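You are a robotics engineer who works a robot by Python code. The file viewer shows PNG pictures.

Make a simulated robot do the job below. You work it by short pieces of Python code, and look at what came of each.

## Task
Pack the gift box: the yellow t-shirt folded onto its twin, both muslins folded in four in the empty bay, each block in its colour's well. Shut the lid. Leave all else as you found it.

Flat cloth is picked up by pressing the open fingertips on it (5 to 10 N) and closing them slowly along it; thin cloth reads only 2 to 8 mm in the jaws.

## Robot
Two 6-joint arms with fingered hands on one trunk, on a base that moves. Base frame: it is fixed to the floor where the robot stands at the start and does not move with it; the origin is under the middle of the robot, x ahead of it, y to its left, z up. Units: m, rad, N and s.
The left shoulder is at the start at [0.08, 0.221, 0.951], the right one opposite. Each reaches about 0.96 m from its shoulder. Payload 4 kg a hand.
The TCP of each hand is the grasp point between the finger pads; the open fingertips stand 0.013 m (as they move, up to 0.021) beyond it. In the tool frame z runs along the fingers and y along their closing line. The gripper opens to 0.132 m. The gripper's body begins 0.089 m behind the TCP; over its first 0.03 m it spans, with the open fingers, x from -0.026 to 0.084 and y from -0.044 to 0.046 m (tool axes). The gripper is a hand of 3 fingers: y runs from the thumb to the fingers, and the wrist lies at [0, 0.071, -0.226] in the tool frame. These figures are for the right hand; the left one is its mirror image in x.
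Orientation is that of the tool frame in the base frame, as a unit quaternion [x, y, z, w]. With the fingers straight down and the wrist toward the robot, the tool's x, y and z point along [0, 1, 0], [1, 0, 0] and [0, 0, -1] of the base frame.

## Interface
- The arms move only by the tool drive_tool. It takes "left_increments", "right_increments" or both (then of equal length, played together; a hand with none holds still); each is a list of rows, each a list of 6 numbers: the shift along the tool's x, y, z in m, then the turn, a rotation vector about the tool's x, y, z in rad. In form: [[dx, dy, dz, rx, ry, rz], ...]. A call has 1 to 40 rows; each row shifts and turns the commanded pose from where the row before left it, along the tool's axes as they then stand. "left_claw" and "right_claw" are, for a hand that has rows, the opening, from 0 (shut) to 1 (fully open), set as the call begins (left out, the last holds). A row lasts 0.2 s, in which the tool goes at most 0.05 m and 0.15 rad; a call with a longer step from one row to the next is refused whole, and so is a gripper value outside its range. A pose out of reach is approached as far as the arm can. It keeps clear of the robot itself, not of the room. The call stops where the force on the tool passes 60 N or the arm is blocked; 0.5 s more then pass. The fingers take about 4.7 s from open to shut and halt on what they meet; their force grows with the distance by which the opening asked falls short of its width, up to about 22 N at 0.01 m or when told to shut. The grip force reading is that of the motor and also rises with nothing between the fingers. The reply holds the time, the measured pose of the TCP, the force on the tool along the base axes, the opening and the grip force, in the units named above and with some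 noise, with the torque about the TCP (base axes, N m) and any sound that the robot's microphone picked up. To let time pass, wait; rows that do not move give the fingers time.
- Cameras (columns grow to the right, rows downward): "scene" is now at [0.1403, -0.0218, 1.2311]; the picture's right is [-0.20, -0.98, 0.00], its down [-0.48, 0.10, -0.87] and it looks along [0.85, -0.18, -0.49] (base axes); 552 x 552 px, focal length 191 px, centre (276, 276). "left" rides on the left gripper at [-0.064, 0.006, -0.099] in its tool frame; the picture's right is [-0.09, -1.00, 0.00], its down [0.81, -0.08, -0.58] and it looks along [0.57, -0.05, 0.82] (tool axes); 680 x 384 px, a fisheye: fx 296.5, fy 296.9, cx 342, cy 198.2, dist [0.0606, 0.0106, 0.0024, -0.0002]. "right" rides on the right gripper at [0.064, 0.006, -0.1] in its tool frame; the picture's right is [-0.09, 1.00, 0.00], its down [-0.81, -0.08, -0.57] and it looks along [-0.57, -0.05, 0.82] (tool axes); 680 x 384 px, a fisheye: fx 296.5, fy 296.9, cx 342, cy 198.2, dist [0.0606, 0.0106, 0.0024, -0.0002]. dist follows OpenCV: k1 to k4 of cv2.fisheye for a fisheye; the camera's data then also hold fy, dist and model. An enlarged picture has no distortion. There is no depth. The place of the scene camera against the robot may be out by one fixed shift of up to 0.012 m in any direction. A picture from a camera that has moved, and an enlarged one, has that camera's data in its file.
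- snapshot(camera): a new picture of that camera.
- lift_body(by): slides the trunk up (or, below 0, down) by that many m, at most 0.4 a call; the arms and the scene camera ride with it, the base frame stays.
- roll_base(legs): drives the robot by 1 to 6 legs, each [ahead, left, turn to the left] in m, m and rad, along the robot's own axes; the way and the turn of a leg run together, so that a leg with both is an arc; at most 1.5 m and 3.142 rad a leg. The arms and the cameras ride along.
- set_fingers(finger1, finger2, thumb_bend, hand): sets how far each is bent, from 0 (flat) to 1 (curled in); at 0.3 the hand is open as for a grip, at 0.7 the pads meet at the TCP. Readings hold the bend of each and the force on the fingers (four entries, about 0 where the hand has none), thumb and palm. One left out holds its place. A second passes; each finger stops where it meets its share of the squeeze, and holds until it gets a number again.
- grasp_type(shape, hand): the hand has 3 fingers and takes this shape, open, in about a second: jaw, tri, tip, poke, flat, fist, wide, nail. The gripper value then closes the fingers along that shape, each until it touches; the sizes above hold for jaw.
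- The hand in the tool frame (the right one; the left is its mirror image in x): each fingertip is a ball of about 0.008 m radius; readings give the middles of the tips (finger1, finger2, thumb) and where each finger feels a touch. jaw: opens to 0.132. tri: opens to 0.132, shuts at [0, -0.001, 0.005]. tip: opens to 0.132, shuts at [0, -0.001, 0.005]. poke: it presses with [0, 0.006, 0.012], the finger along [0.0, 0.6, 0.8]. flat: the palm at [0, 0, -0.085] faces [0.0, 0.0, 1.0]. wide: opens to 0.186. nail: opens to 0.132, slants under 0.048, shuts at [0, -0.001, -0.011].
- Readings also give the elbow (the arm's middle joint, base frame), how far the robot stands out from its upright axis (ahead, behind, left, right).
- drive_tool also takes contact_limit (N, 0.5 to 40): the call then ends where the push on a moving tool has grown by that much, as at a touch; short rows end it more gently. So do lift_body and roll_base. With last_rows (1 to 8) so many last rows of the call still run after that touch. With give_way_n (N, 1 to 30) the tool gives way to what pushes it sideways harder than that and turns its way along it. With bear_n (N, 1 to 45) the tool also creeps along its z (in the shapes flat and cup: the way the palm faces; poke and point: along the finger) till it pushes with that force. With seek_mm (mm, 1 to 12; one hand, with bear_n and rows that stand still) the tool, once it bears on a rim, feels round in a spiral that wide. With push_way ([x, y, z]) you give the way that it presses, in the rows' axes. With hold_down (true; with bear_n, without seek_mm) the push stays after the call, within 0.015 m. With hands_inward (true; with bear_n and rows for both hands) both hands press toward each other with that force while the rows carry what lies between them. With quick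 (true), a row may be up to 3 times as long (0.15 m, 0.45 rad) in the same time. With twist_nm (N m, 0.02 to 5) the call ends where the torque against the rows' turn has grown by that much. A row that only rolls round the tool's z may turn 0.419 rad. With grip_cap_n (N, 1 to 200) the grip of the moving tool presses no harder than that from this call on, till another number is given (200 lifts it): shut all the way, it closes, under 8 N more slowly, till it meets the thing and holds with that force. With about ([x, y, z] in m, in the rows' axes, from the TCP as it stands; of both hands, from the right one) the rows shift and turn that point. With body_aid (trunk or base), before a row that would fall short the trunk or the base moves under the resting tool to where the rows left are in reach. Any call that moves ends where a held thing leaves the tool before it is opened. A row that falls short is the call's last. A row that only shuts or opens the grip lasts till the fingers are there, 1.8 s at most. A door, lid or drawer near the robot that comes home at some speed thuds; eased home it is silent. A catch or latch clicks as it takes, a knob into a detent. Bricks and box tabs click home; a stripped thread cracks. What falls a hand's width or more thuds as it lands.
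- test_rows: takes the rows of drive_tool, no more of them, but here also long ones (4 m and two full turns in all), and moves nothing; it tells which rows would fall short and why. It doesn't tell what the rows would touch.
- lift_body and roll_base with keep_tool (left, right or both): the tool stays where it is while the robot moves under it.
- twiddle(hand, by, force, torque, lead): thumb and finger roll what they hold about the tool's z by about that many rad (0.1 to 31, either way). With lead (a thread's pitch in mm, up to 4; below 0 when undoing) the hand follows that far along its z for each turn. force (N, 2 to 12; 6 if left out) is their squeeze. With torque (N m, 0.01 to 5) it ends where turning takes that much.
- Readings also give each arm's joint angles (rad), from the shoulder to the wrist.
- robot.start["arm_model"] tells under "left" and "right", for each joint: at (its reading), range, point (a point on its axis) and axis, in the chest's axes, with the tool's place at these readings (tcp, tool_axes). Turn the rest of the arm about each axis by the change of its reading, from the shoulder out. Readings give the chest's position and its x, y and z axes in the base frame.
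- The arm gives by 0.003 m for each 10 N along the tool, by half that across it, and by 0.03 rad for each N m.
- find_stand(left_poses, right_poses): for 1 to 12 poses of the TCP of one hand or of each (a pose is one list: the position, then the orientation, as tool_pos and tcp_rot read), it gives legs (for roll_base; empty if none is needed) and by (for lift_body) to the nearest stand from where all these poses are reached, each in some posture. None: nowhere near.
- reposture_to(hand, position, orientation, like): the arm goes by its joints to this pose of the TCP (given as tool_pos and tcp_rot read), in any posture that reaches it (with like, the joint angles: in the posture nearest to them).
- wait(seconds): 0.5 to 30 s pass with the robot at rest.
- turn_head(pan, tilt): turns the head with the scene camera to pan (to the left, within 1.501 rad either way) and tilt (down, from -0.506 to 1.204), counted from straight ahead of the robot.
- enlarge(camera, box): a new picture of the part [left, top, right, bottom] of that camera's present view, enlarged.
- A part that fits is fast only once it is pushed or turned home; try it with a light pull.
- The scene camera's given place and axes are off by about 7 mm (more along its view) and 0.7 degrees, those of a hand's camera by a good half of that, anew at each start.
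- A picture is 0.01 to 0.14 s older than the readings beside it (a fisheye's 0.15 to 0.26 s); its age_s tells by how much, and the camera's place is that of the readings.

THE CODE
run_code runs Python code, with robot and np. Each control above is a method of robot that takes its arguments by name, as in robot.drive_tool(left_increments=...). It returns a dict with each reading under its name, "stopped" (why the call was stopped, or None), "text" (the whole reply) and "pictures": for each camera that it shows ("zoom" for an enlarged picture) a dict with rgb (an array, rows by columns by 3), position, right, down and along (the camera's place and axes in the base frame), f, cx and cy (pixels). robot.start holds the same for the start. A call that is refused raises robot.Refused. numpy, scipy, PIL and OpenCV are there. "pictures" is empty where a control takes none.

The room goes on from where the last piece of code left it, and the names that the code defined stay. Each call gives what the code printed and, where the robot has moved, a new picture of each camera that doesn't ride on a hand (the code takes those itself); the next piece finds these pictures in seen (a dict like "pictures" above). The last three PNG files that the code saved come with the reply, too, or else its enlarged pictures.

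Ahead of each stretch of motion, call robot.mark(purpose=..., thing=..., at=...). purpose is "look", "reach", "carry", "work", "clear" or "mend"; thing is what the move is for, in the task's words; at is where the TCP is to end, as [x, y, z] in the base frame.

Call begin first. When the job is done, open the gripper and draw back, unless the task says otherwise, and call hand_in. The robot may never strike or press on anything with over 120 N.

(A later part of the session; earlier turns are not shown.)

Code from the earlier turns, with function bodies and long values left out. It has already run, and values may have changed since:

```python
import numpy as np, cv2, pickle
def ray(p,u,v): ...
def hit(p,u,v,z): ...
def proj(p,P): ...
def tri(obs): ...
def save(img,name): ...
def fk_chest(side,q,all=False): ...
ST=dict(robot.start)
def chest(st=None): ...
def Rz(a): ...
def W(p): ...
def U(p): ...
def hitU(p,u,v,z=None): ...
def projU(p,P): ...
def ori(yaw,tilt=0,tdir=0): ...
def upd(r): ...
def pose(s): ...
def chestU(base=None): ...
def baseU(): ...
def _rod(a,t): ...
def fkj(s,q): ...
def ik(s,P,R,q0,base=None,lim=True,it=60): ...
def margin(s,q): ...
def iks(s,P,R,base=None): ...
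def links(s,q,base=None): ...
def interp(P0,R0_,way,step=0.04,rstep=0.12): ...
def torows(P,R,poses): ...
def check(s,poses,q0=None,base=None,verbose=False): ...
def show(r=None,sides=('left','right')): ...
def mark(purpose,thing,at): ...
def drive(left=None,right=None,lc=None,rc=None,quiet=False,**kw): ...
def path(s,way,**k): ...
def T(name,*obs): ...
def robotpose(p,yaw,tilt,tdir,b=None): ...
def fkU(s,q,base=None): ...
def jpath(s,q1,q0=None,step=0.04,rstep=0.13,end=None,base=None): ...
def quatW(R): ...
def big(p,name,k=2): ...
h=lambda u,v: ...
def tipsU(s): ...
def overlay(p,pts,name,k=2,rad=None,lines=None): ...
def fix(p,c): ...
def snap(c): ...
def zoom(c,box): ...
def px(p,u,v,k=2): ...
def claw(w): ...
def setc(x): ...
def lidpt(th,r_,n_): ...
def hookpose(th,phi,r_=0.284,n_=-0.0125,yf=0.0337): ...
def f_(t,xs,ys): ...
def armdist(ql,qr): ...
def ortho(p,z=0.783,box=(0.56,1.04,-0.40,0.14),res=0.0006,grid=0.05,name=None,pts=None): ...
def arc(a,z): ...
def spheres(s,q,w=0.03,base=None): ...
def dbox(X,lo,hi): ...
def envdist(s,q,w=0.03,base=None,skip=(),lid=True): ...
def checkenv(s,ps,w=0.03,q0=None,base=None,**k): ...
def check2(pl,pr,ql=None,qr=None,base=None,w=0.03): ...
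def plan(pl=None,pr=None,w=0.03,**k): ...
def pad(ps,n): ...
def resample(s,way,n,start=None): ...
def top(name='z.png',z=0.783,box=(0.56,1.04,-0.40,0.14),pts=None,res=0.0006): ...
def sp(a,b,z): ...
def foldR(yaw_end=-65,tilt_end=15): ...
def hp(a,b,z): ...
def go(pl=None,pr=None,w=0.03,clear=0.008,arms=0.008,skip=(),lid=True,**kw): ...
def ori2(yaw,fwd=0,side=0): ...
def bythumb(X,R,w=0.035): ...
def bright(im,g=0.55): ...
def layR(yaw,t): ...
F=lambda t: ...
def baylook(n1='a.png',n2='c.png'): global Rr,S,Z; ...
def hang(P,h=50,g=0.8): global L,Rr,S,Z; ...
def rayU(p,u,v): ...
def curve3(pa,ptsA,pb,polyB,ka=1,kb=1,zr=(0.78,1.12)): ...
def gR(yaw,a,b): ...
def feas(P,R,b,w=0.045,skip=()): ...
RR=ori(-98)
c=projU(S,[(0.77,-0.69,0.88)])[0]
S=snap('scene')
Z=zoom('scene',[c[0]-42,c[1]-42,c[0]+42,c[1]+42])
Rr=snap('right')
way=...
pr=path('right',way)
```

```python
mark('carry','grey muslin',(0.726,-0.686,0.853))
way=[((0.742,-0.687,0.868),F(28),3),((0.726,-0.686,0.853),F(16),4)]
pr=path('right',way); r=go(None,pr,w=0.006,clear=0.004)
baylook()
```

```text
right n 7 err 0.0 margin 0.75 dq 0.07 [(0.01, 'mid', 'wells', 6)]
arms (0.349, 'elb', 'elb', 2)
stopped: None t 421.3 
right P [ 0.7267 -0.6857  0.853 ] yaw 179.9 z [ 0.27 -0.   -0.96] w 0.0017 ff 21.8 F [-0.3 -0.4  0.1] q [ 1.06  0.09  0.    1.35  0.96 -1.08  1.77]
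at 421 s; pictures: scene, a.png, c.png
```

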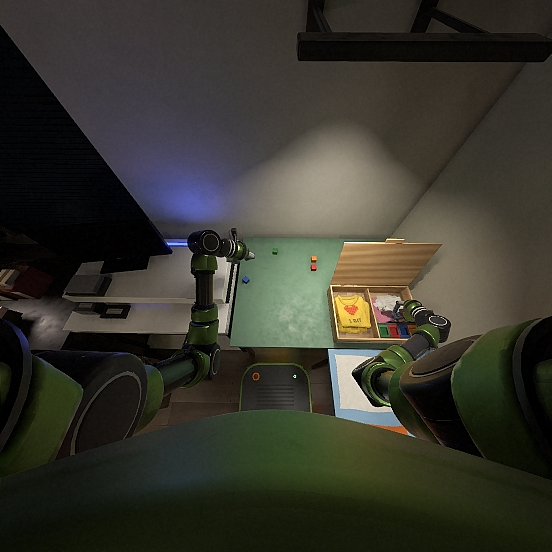

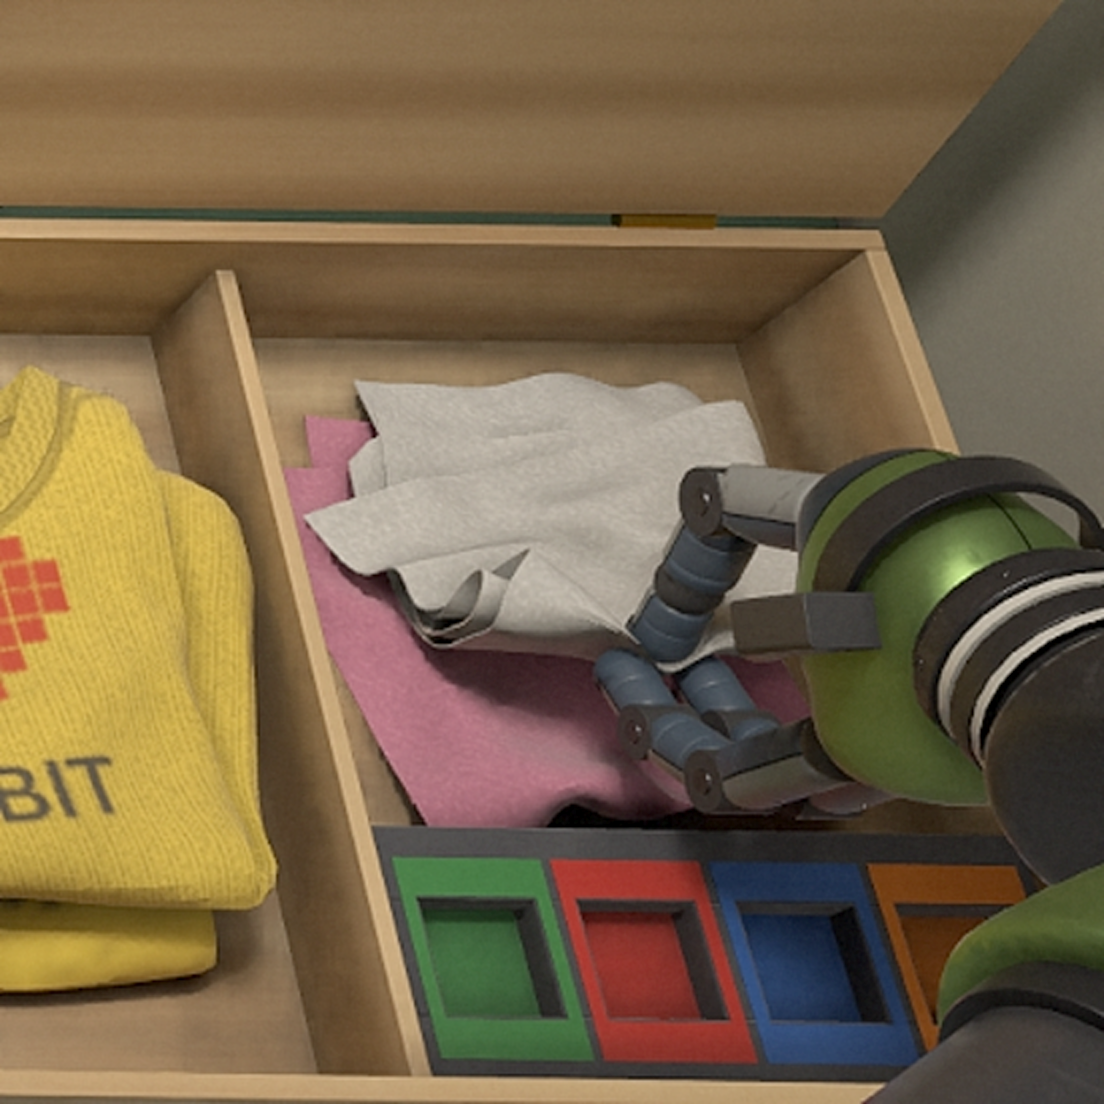

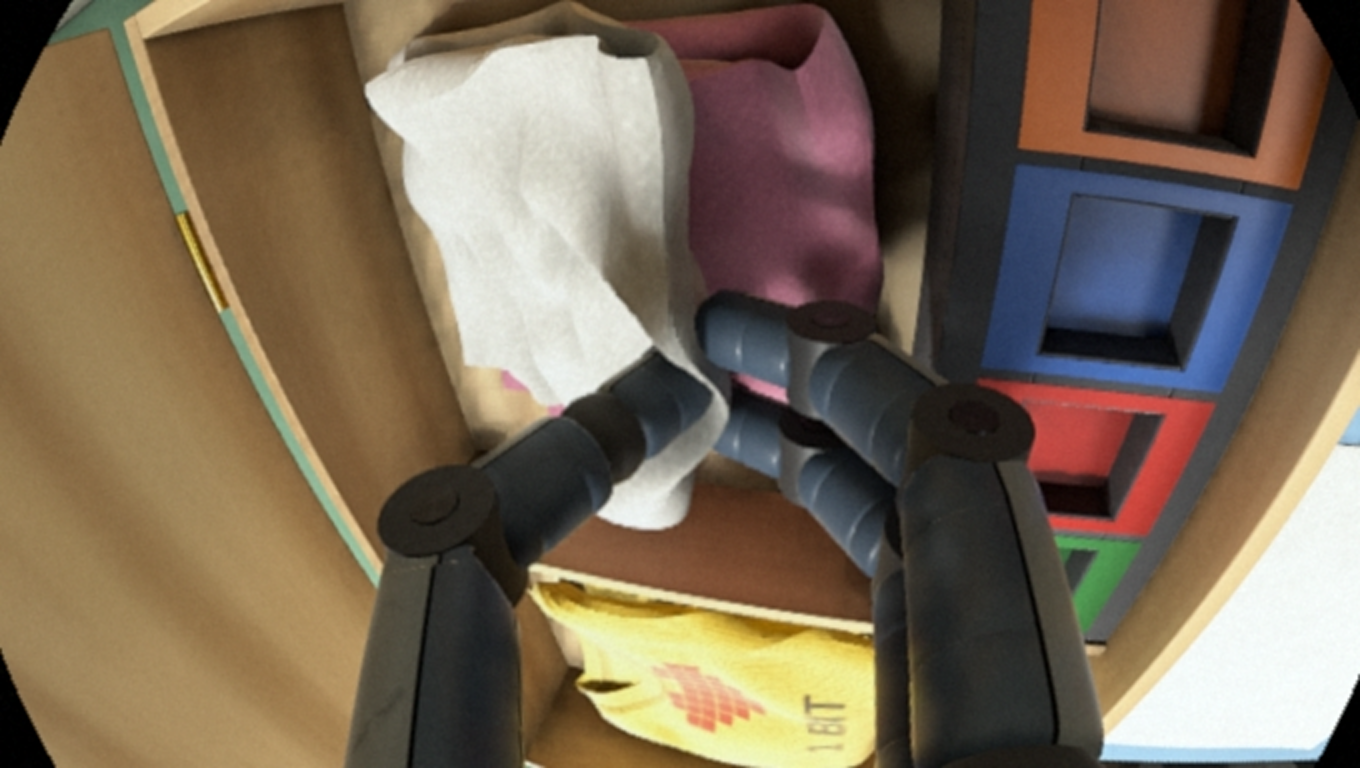

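```python
mark('carry','grey muslin',(0.713,-0.686,0.857))
pr=path('right',[((0.713,-0.686,0.857),F(16),2)]); r=go(None,pr,w=0.004,clear=0.004,quiet=True)
mark('clear','grey muslin',(0.70,-0.695,0.92))
pr=path('right',[((0.712,-0.686,0.86),F(16),2),((0.708,-0.686,0.866),F(16),2),((0.702,-0.688,0.885),F(14),2),((0.70,-0.695,0.92),F(12),2)])
r=go(None,pr,w=0.02,clear=0.002,rc=claw(0.02))
baylook()
ortho(Z,0.805,(0.66,0.88,-0.80,-0.57),res=0.0003,grid=0.02,name='b.png')
```

```text
right n 2 err 0.0001 margin 0.77 dq 0.02 [(0.009, 'mid', 'wells', 0)]
arms (0.346, 'elb', 'elb', 1)
right n 8 err 0.0 margin 0.74 dq 0.05 [(0.01, 'tip', 'wells', 0)]
arms (0.341, 'elb', 'elb', 5)
stopped: None t 424.4 
right P [ 0.6998 -0.6944  0.9199] yaw -180.0 z [ 0.21 -0.01 -0.98] w 0.0202 ff 0.0 F [-0.4 -0.6 -0.6] q [ 1.1   0.06  0.    1.6   0.83 -1.26  1.95]
at 424 s; pictures: scene, a.png, c.png, b.png
```

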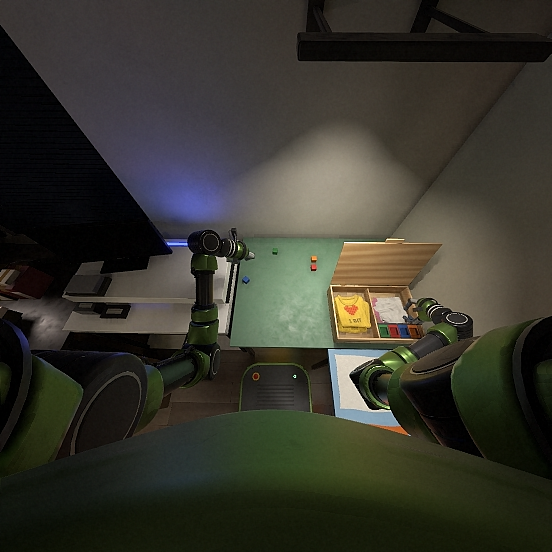

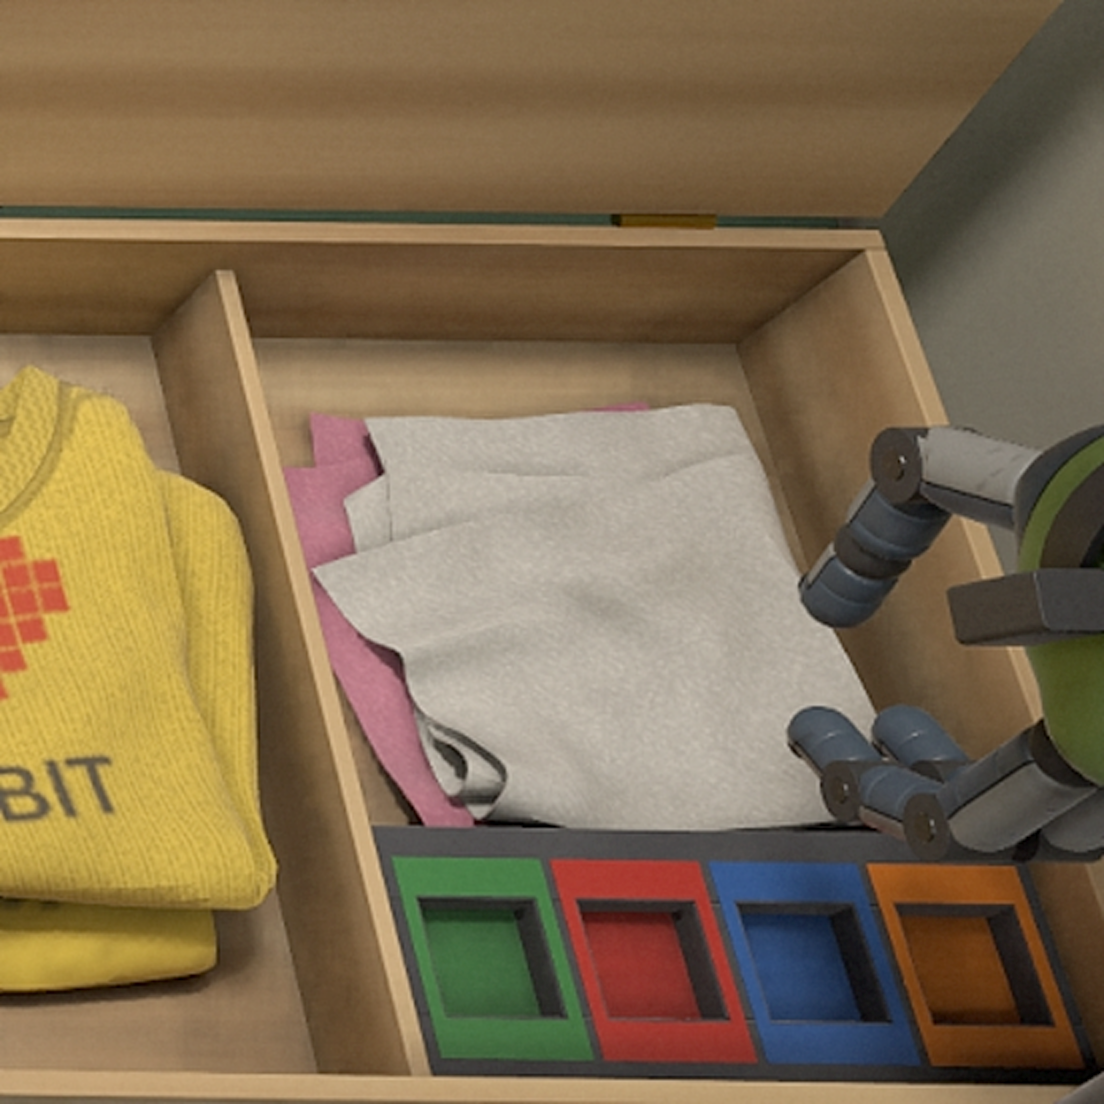

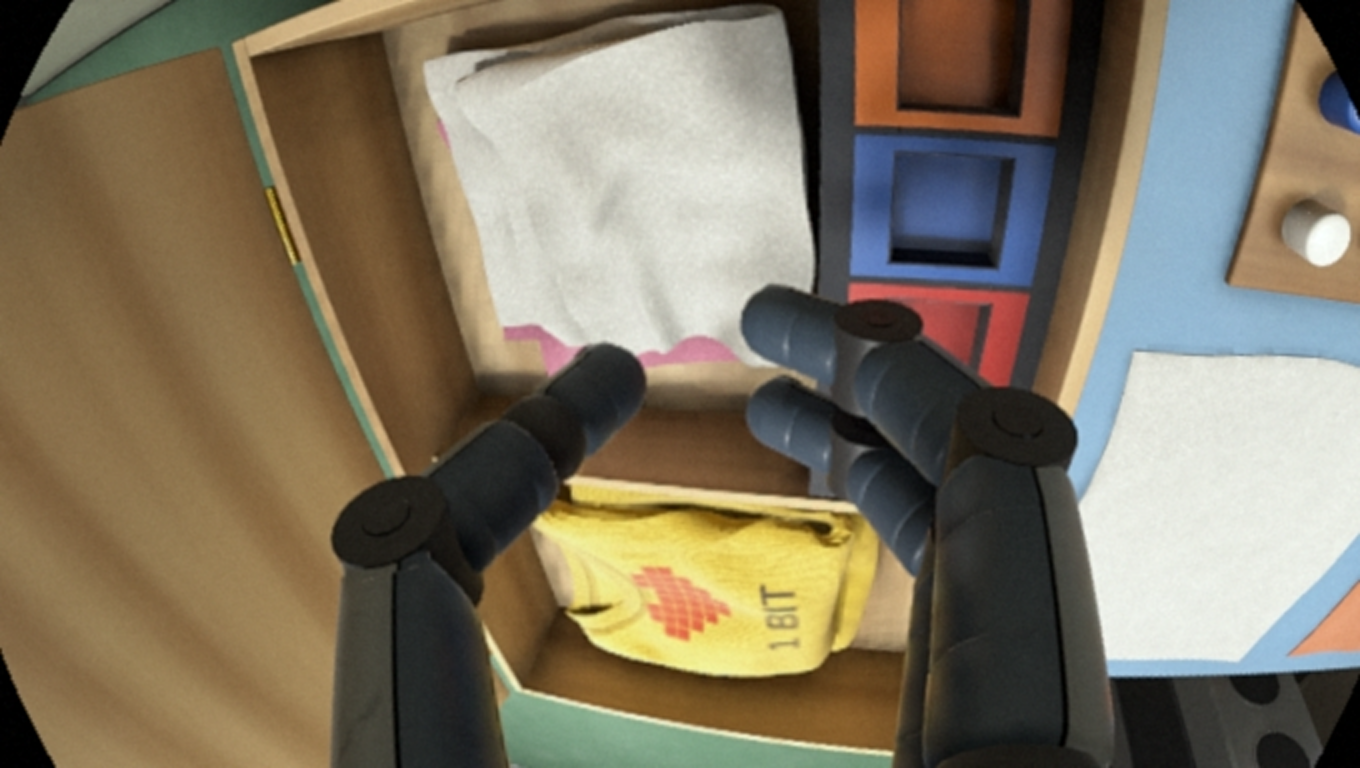

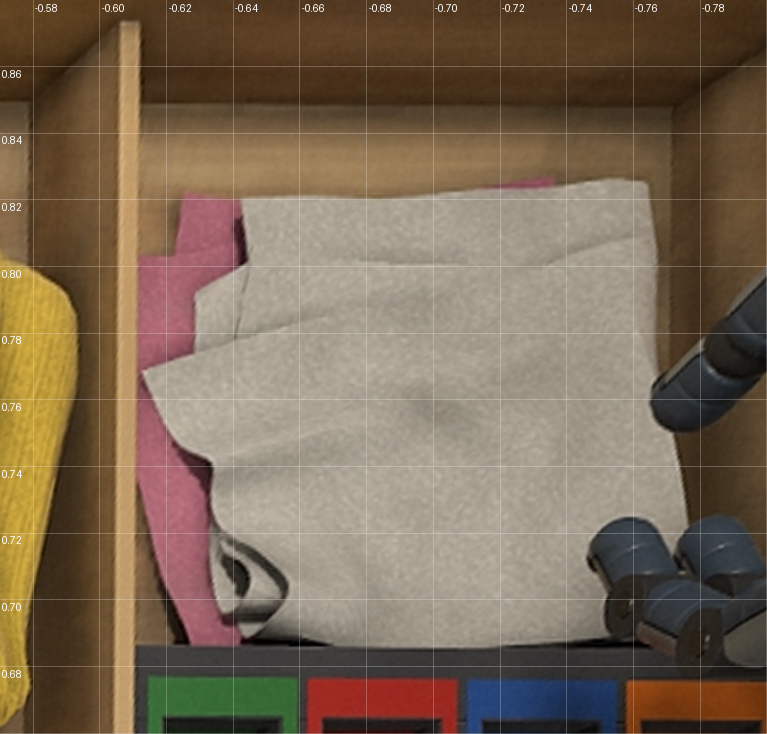

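```python
Zr=zoom('right',[200,0,430,230]); save(bright(Zr['rgb'],1.0),'b.png')
c=projU(S,[(0.76,-0.64,0.81)])[0]; Z3=zoom('scene',[c[0]-16,c[1]-16,c[0]+16,c[1]+16]); save(cv2.resize(Z3['rgb'],None,fx=2,fy=2,interpolation=cv2.INTER_CUBIC),'a.png')
T('far-left',px(Z,365,418),px(Rr,505,325)); T('far-right',px(Z,735,408),px(Rr,424,62)); T('top far-right',px(Z,757,458),px(Rr,456,82))
T('notch',px(Z,400,652),px(Rr,690,337))
```

```text
far-left [ 0.8209 -0.6437  0.8023] [0.0008 0.0008]
far-right [ 0.8262 -0.7657  0.8041] [0.0008 0.0008]
top far-right [ 0.8021 -0.7558  0.8206] [0.001 0.001]
notch [ 0.7374 -0.6362  0.7992] [0.0058 0.0058]
at 424 s; pictures: b.png, a.png
```

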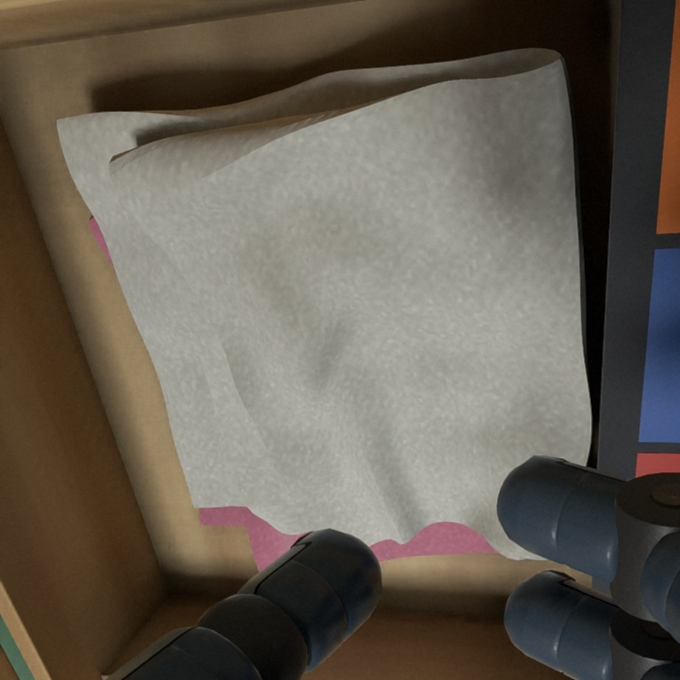

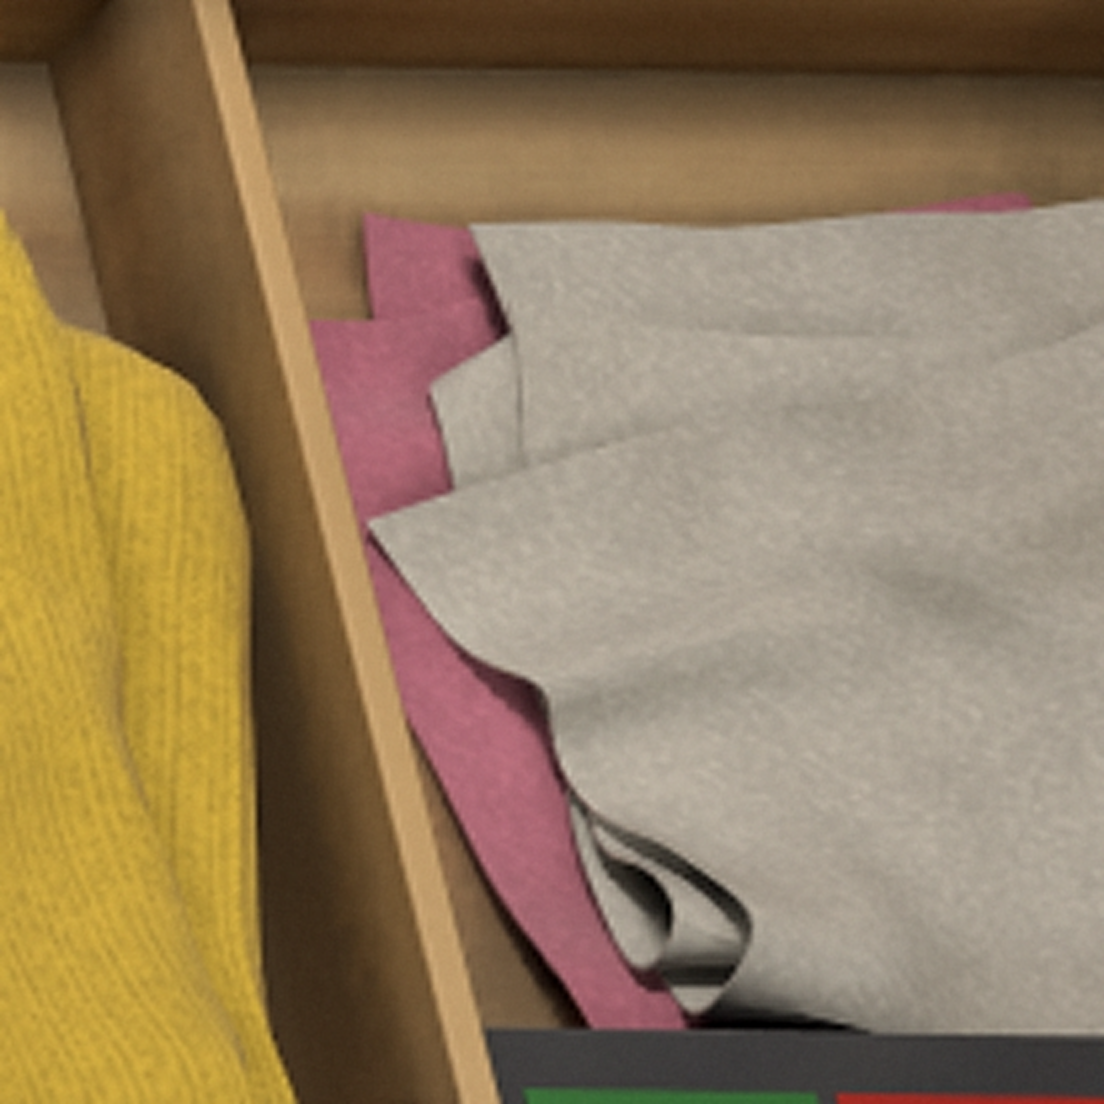

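```python
mark('work','grey muslin',(0.791,-0.652,0.815))
Rs=F(10)
pr=path('right',[((0.745,-0.655,0.875),Rs,3),((0.76,-0.644,0.835),Rs,3),((0.762,-0.644,0.815),Rs,3),((0.791,-0.652,0.815),Rs,5)])
r=go(None,pr,w=0.012,clear=0.004,rc=claw(0.012))
S=snap('scene'); c=projU(S,[(0.76,-0.66,0.81)])[0]; Z3=zoom('scene',[c[0]-20,c[1]-20,c[0]+20,c[1]+20]); save(cv2.resize(Z3['rgb'],None,fx=2,fy=2,interpolation=cv2.INTER_CUBIC),'a.png')
Zr=zoom('right',[180,0,480,300]); save(Zr['rgb'],'b.png')
```

```text
right n 14 err 0.0001 margin 0.81 dq 0.06 [(0.014, 'tknu', 'bB', 13), (0.017, 'knu', 'wells', 7), (0.028, 'knu', 'div', 10)]
arms (0.334, 'elb', 'elb', 2)
stopped: None t 427.6 
right P [ 0.7909 -0.6522  0.8148] yaw 179.8 z [ 0.18 -0.   -0.98] w 0.0132 ff 0.0 F [-0.8 -0.3 -0.2] q [ 0.85  0.18  0.    1.16  0.85 -0.87  1.89]
at 428 s; pictures: scene, a.png, b.png
```

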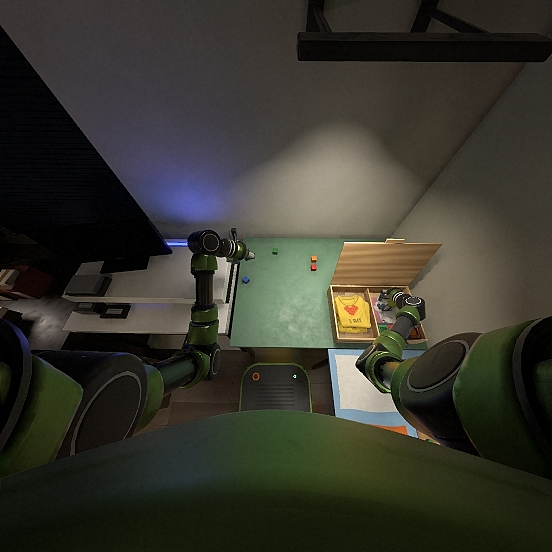

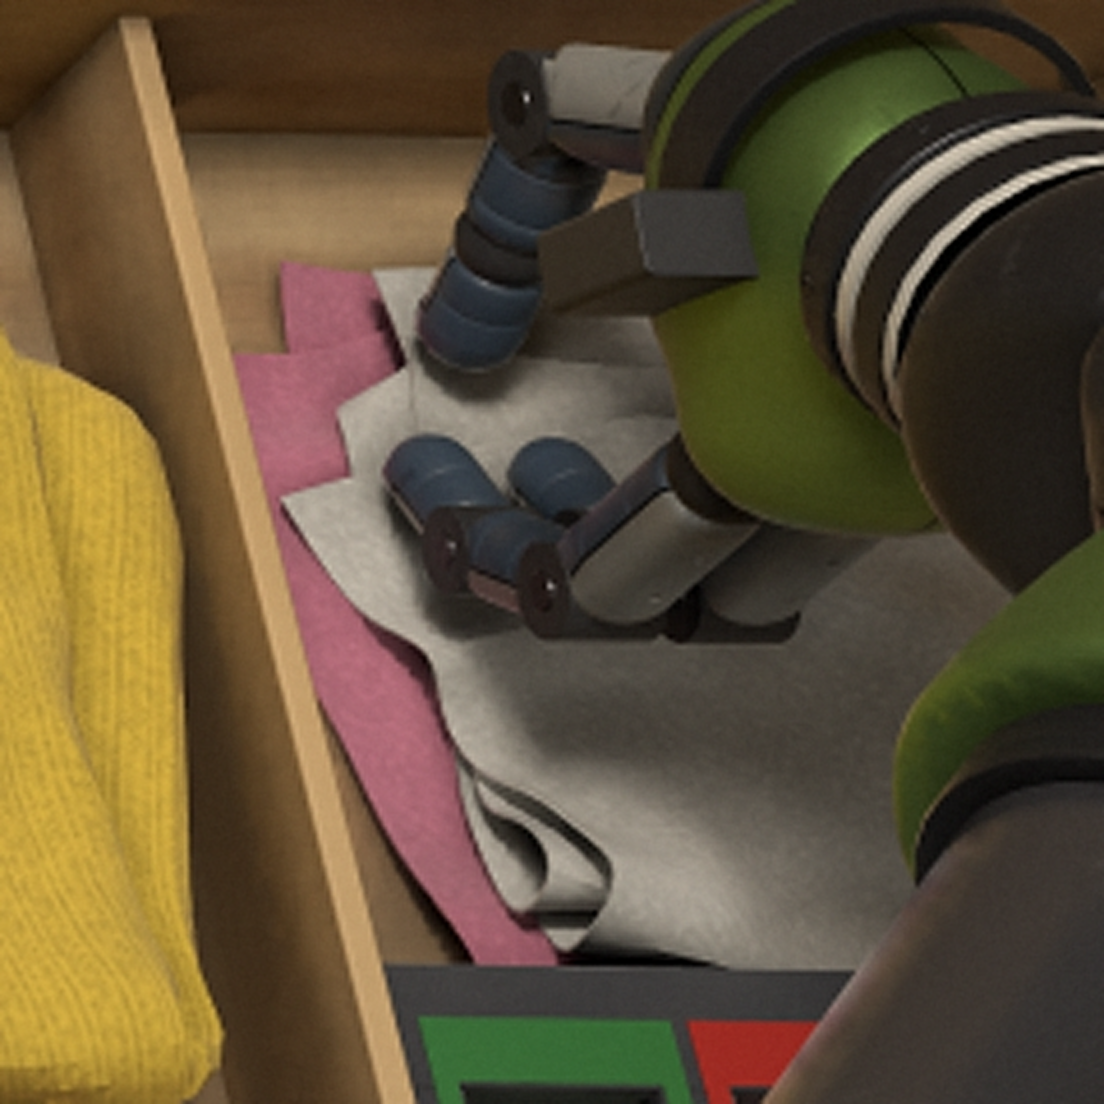

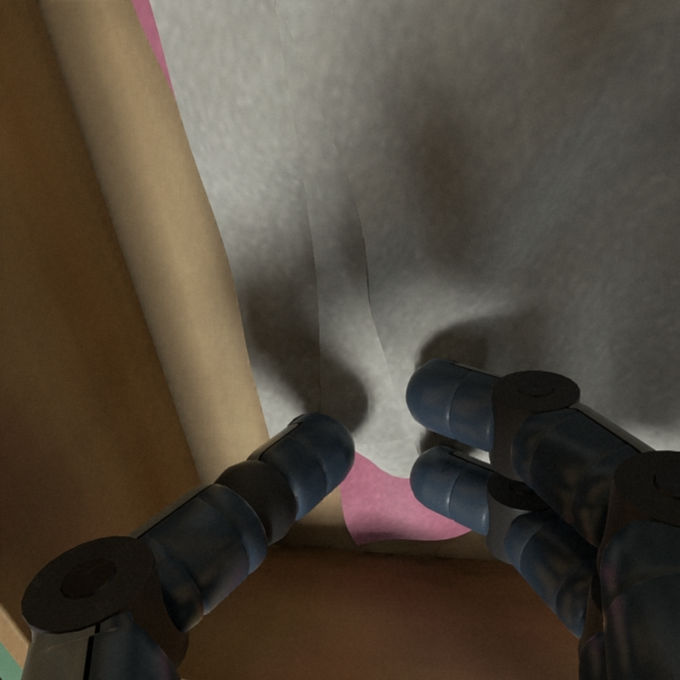

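```python
mark('work','grey muslin',(0.776,-0.648,0.812))
pr=path('right',[((0.785,-0.65,0.824),Rs,1),((0.764,-0.644,0.824),Rs,2),((0.762,-0.644,0.812),Rs,2),((0.776,-0.648,0.812),Rs,3)])
r=go(None,pr,w=0.012,clear=0.004)
Z3=zoom('scene',[c[0]-20,c[1]-20,c[0]+20,c[1]+20]); save(cv2.resize(Z3['rgb'],None,fx=2,fy=2,interpolation=cv2.INTER_CUBIC),'a.png')
Zr=zoom('right',[180,0,480,300]); save(Zr['rgb'],'b.png'); print(tipsU('right'))
```

```text
right n 8 err 0.0002 margin 0.98 dq 0.05 [(0.017, 'knu', 'wells', 4), (0.02, 'tknu', 'bB', 0), (0.027, 'mid', 'table', 7)]
arms (0.342, 'elb', 'elb', 2)
stopped: None t 429.6 
right P [ 0.7761 -0.6475  0.8119] yaw -179.5 z [ 0.17  0.   -0.98] w 0.0132 ff 0.0 F [-0.8 -0.5 -0.5] q [ 0.87  0.14  0.    1.2   0.85 -0.9   1.87]
[[ 0.7631 -0.6595  0.8042]
 [ 0.7634 -0.6355  0.8048]
 [ 0.7916 -0.647   0.8105]]
at 430 s; pictures: scene, a.png, b.png
```

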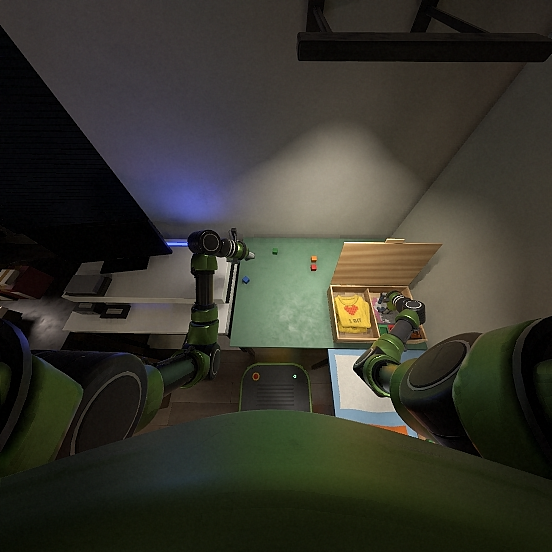

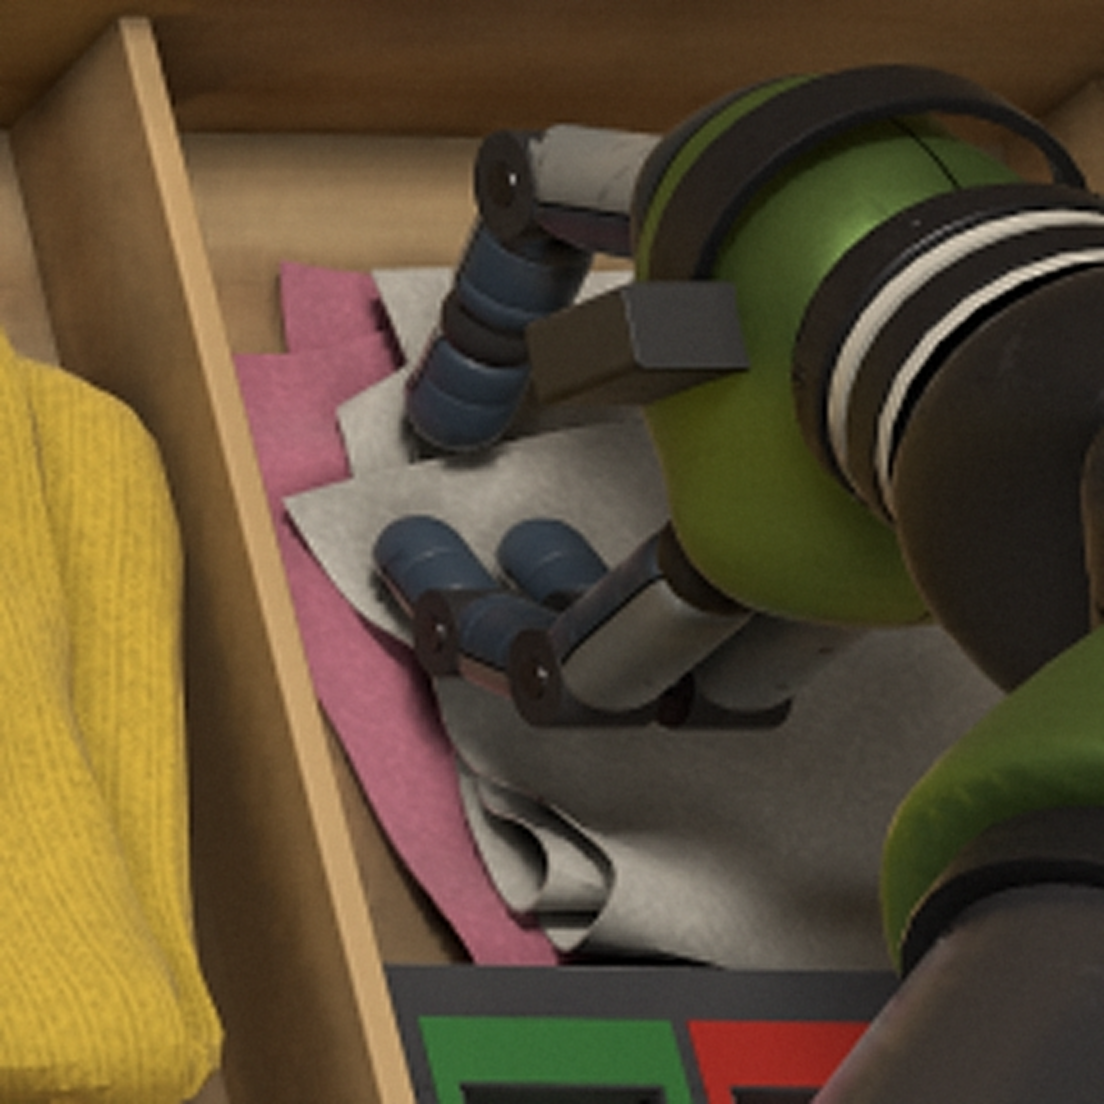

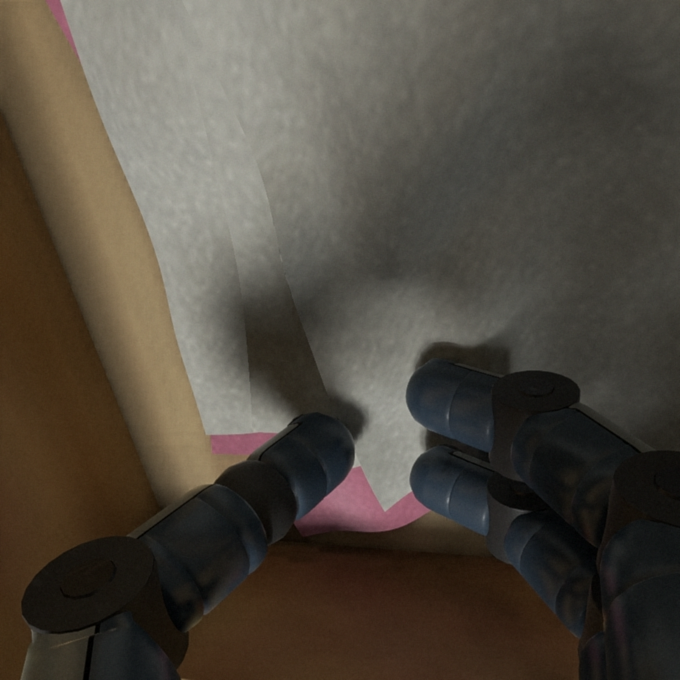

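```python
pr=path('right',[((0.7765,-0.6478,0.8093),Rs,1),((0.784,-0.65,0.8093),Rs,2)])
r=go(None,pr,w=0.012,clear=0.004)
Z3=zoom('scene',[c[0]-20,c[1]-20,c[0]+20,c[1]+20]); save(cv2.resize(Z3['rgb'],None,fx=2,fy=2,interpolation=cv2.INTER_CUBIC),'a.png')
Zr=zoom('right',[180,0,480,300]); save(Zr['rgb'],'b.png'); print(tipsU('right'))
```

```text
right n 3 err 0.0001 margin 1.0 dq 0.02 [(0.02, 'tknu', 'bB', 2), (0.024, 'mid', 'table', 0)]
arms (0.353, 'elb', 'elb', 0)
stopped: None t 430.6 
right P [ 0.7839 -0.6504  0.8099] yaw 179.8 z [ 0.17  0.   -0.99] w 0.0132 ff 0.1 F [-0.9  0.1 -0.8] q [ 0.86  0.17  0.    1.16  0.85 -0.87  1.87]
[[ 0.7707 -0.6623  0.8022]
 [ 0.7713 -0.6383  0.8029]
 [ 0.7994 -0.6501  0.8085]]
at 431 s; pictures: scene, a.png, b.png
```

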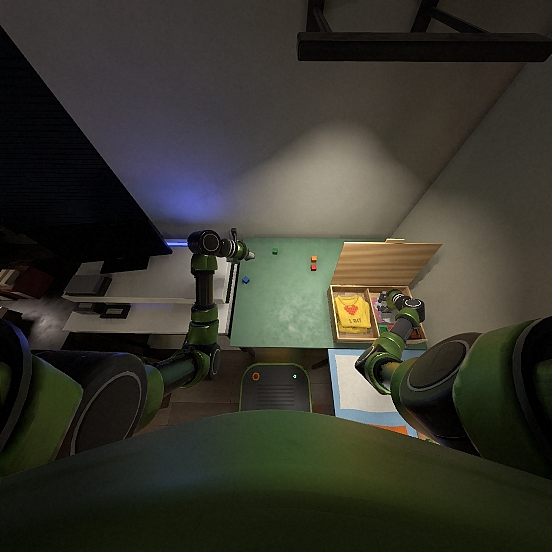

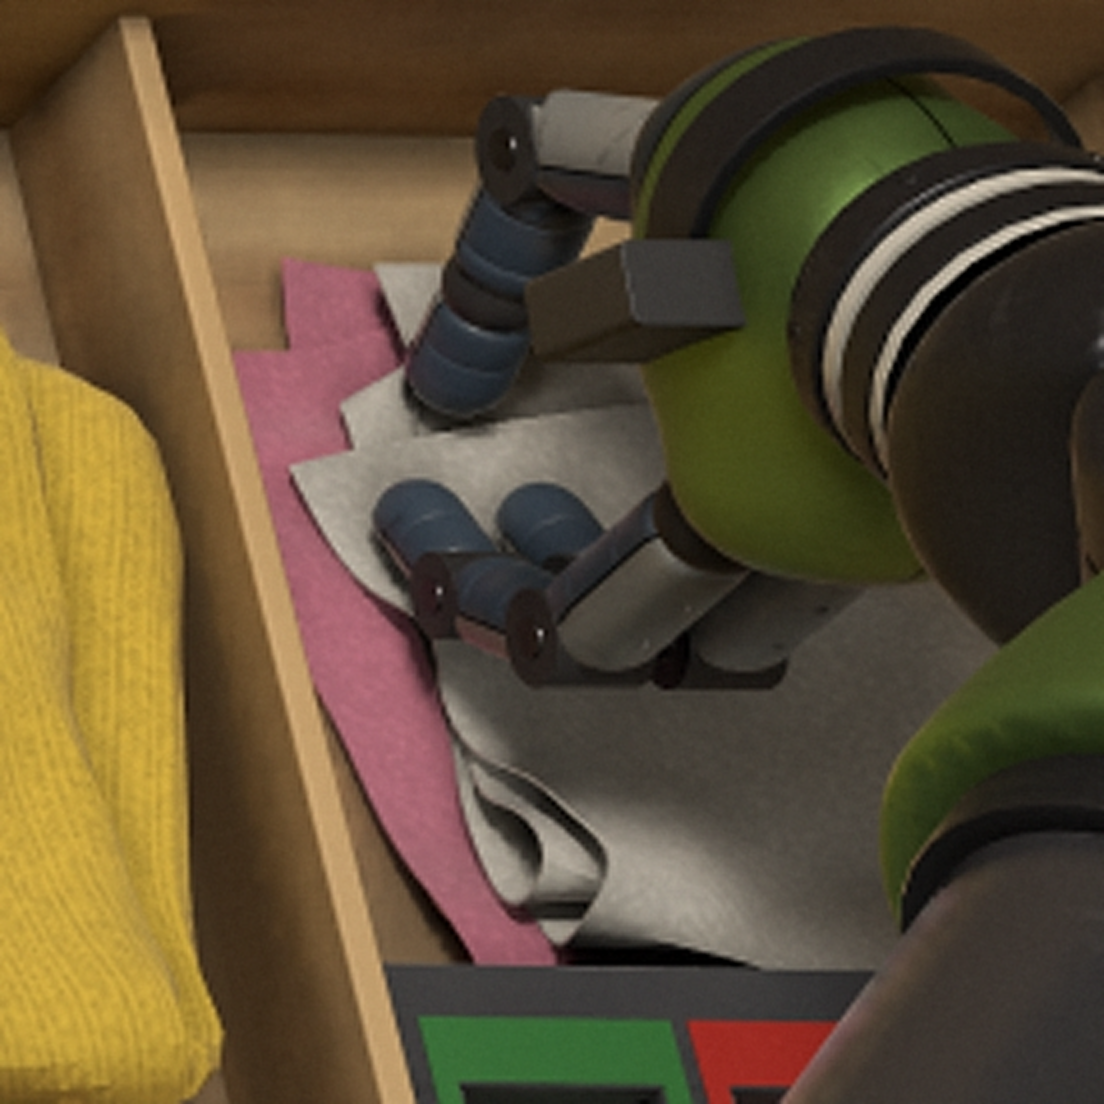

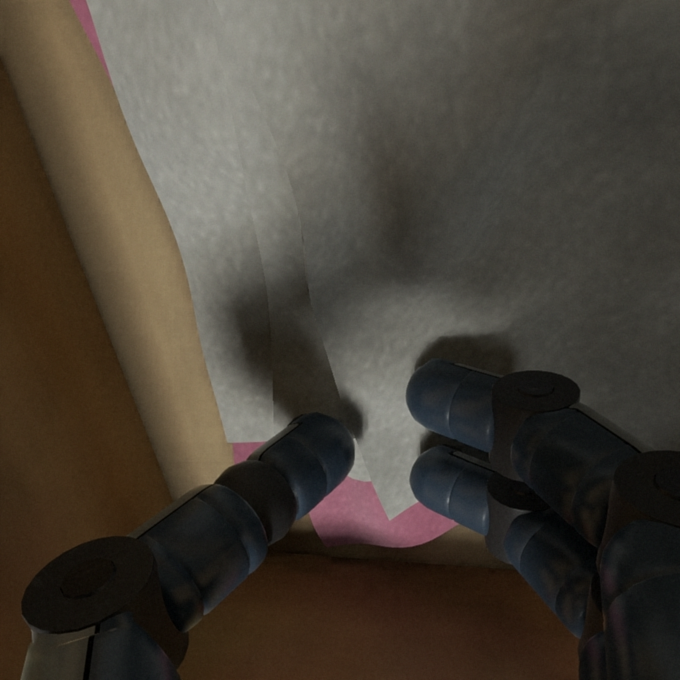

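```python
P,_=pose('right'); mark('work','grey muslin',(0.804,-0.659,0.812))
pr=path('right',[(P+[0.020,-0.009,0.0017],F(18),5)])
r=go(None,pr,w=0.012,clear=0.004)
Z3=zoom('scene',[c[0]-20,c[1]-20,c[0]+20,c[1]+20]); save(cv2.resize(Z3['rgb'],None,fx=2,fy=2,interpolation=cv2.INTER_CUBIC),'a.png')
Zr=zoom('right',[180,0,480,300]); save(Zr['rgb'],'b.png'); print(tipsU('right'))
```

```text
right n 5 err 0.0 margin 0.98 dq 0.05 [(0.007, 'tknu', 'bB', 4)]
arms (0.36, 'elb', 'elb', 0)
stopped: None t 432.0 
right P [ 0.804  -0.6597  0.8113] yaw 179.9 z [ 0.31 -0.   -0.95] w 0.0132 ff 0.1 F [-1.1  0.4 -0.8] q [ 0.89  0.19  0.    1.08  1.08 -0.83  1.67]
[[ 0.7921 -0.6716  0.8019]
 [ 0.7926 -0.6476  0.8025]
 [ 0.8196 -0.6593  0.8121]]
at 432 s; pictures: scene, a.png, b.png
```

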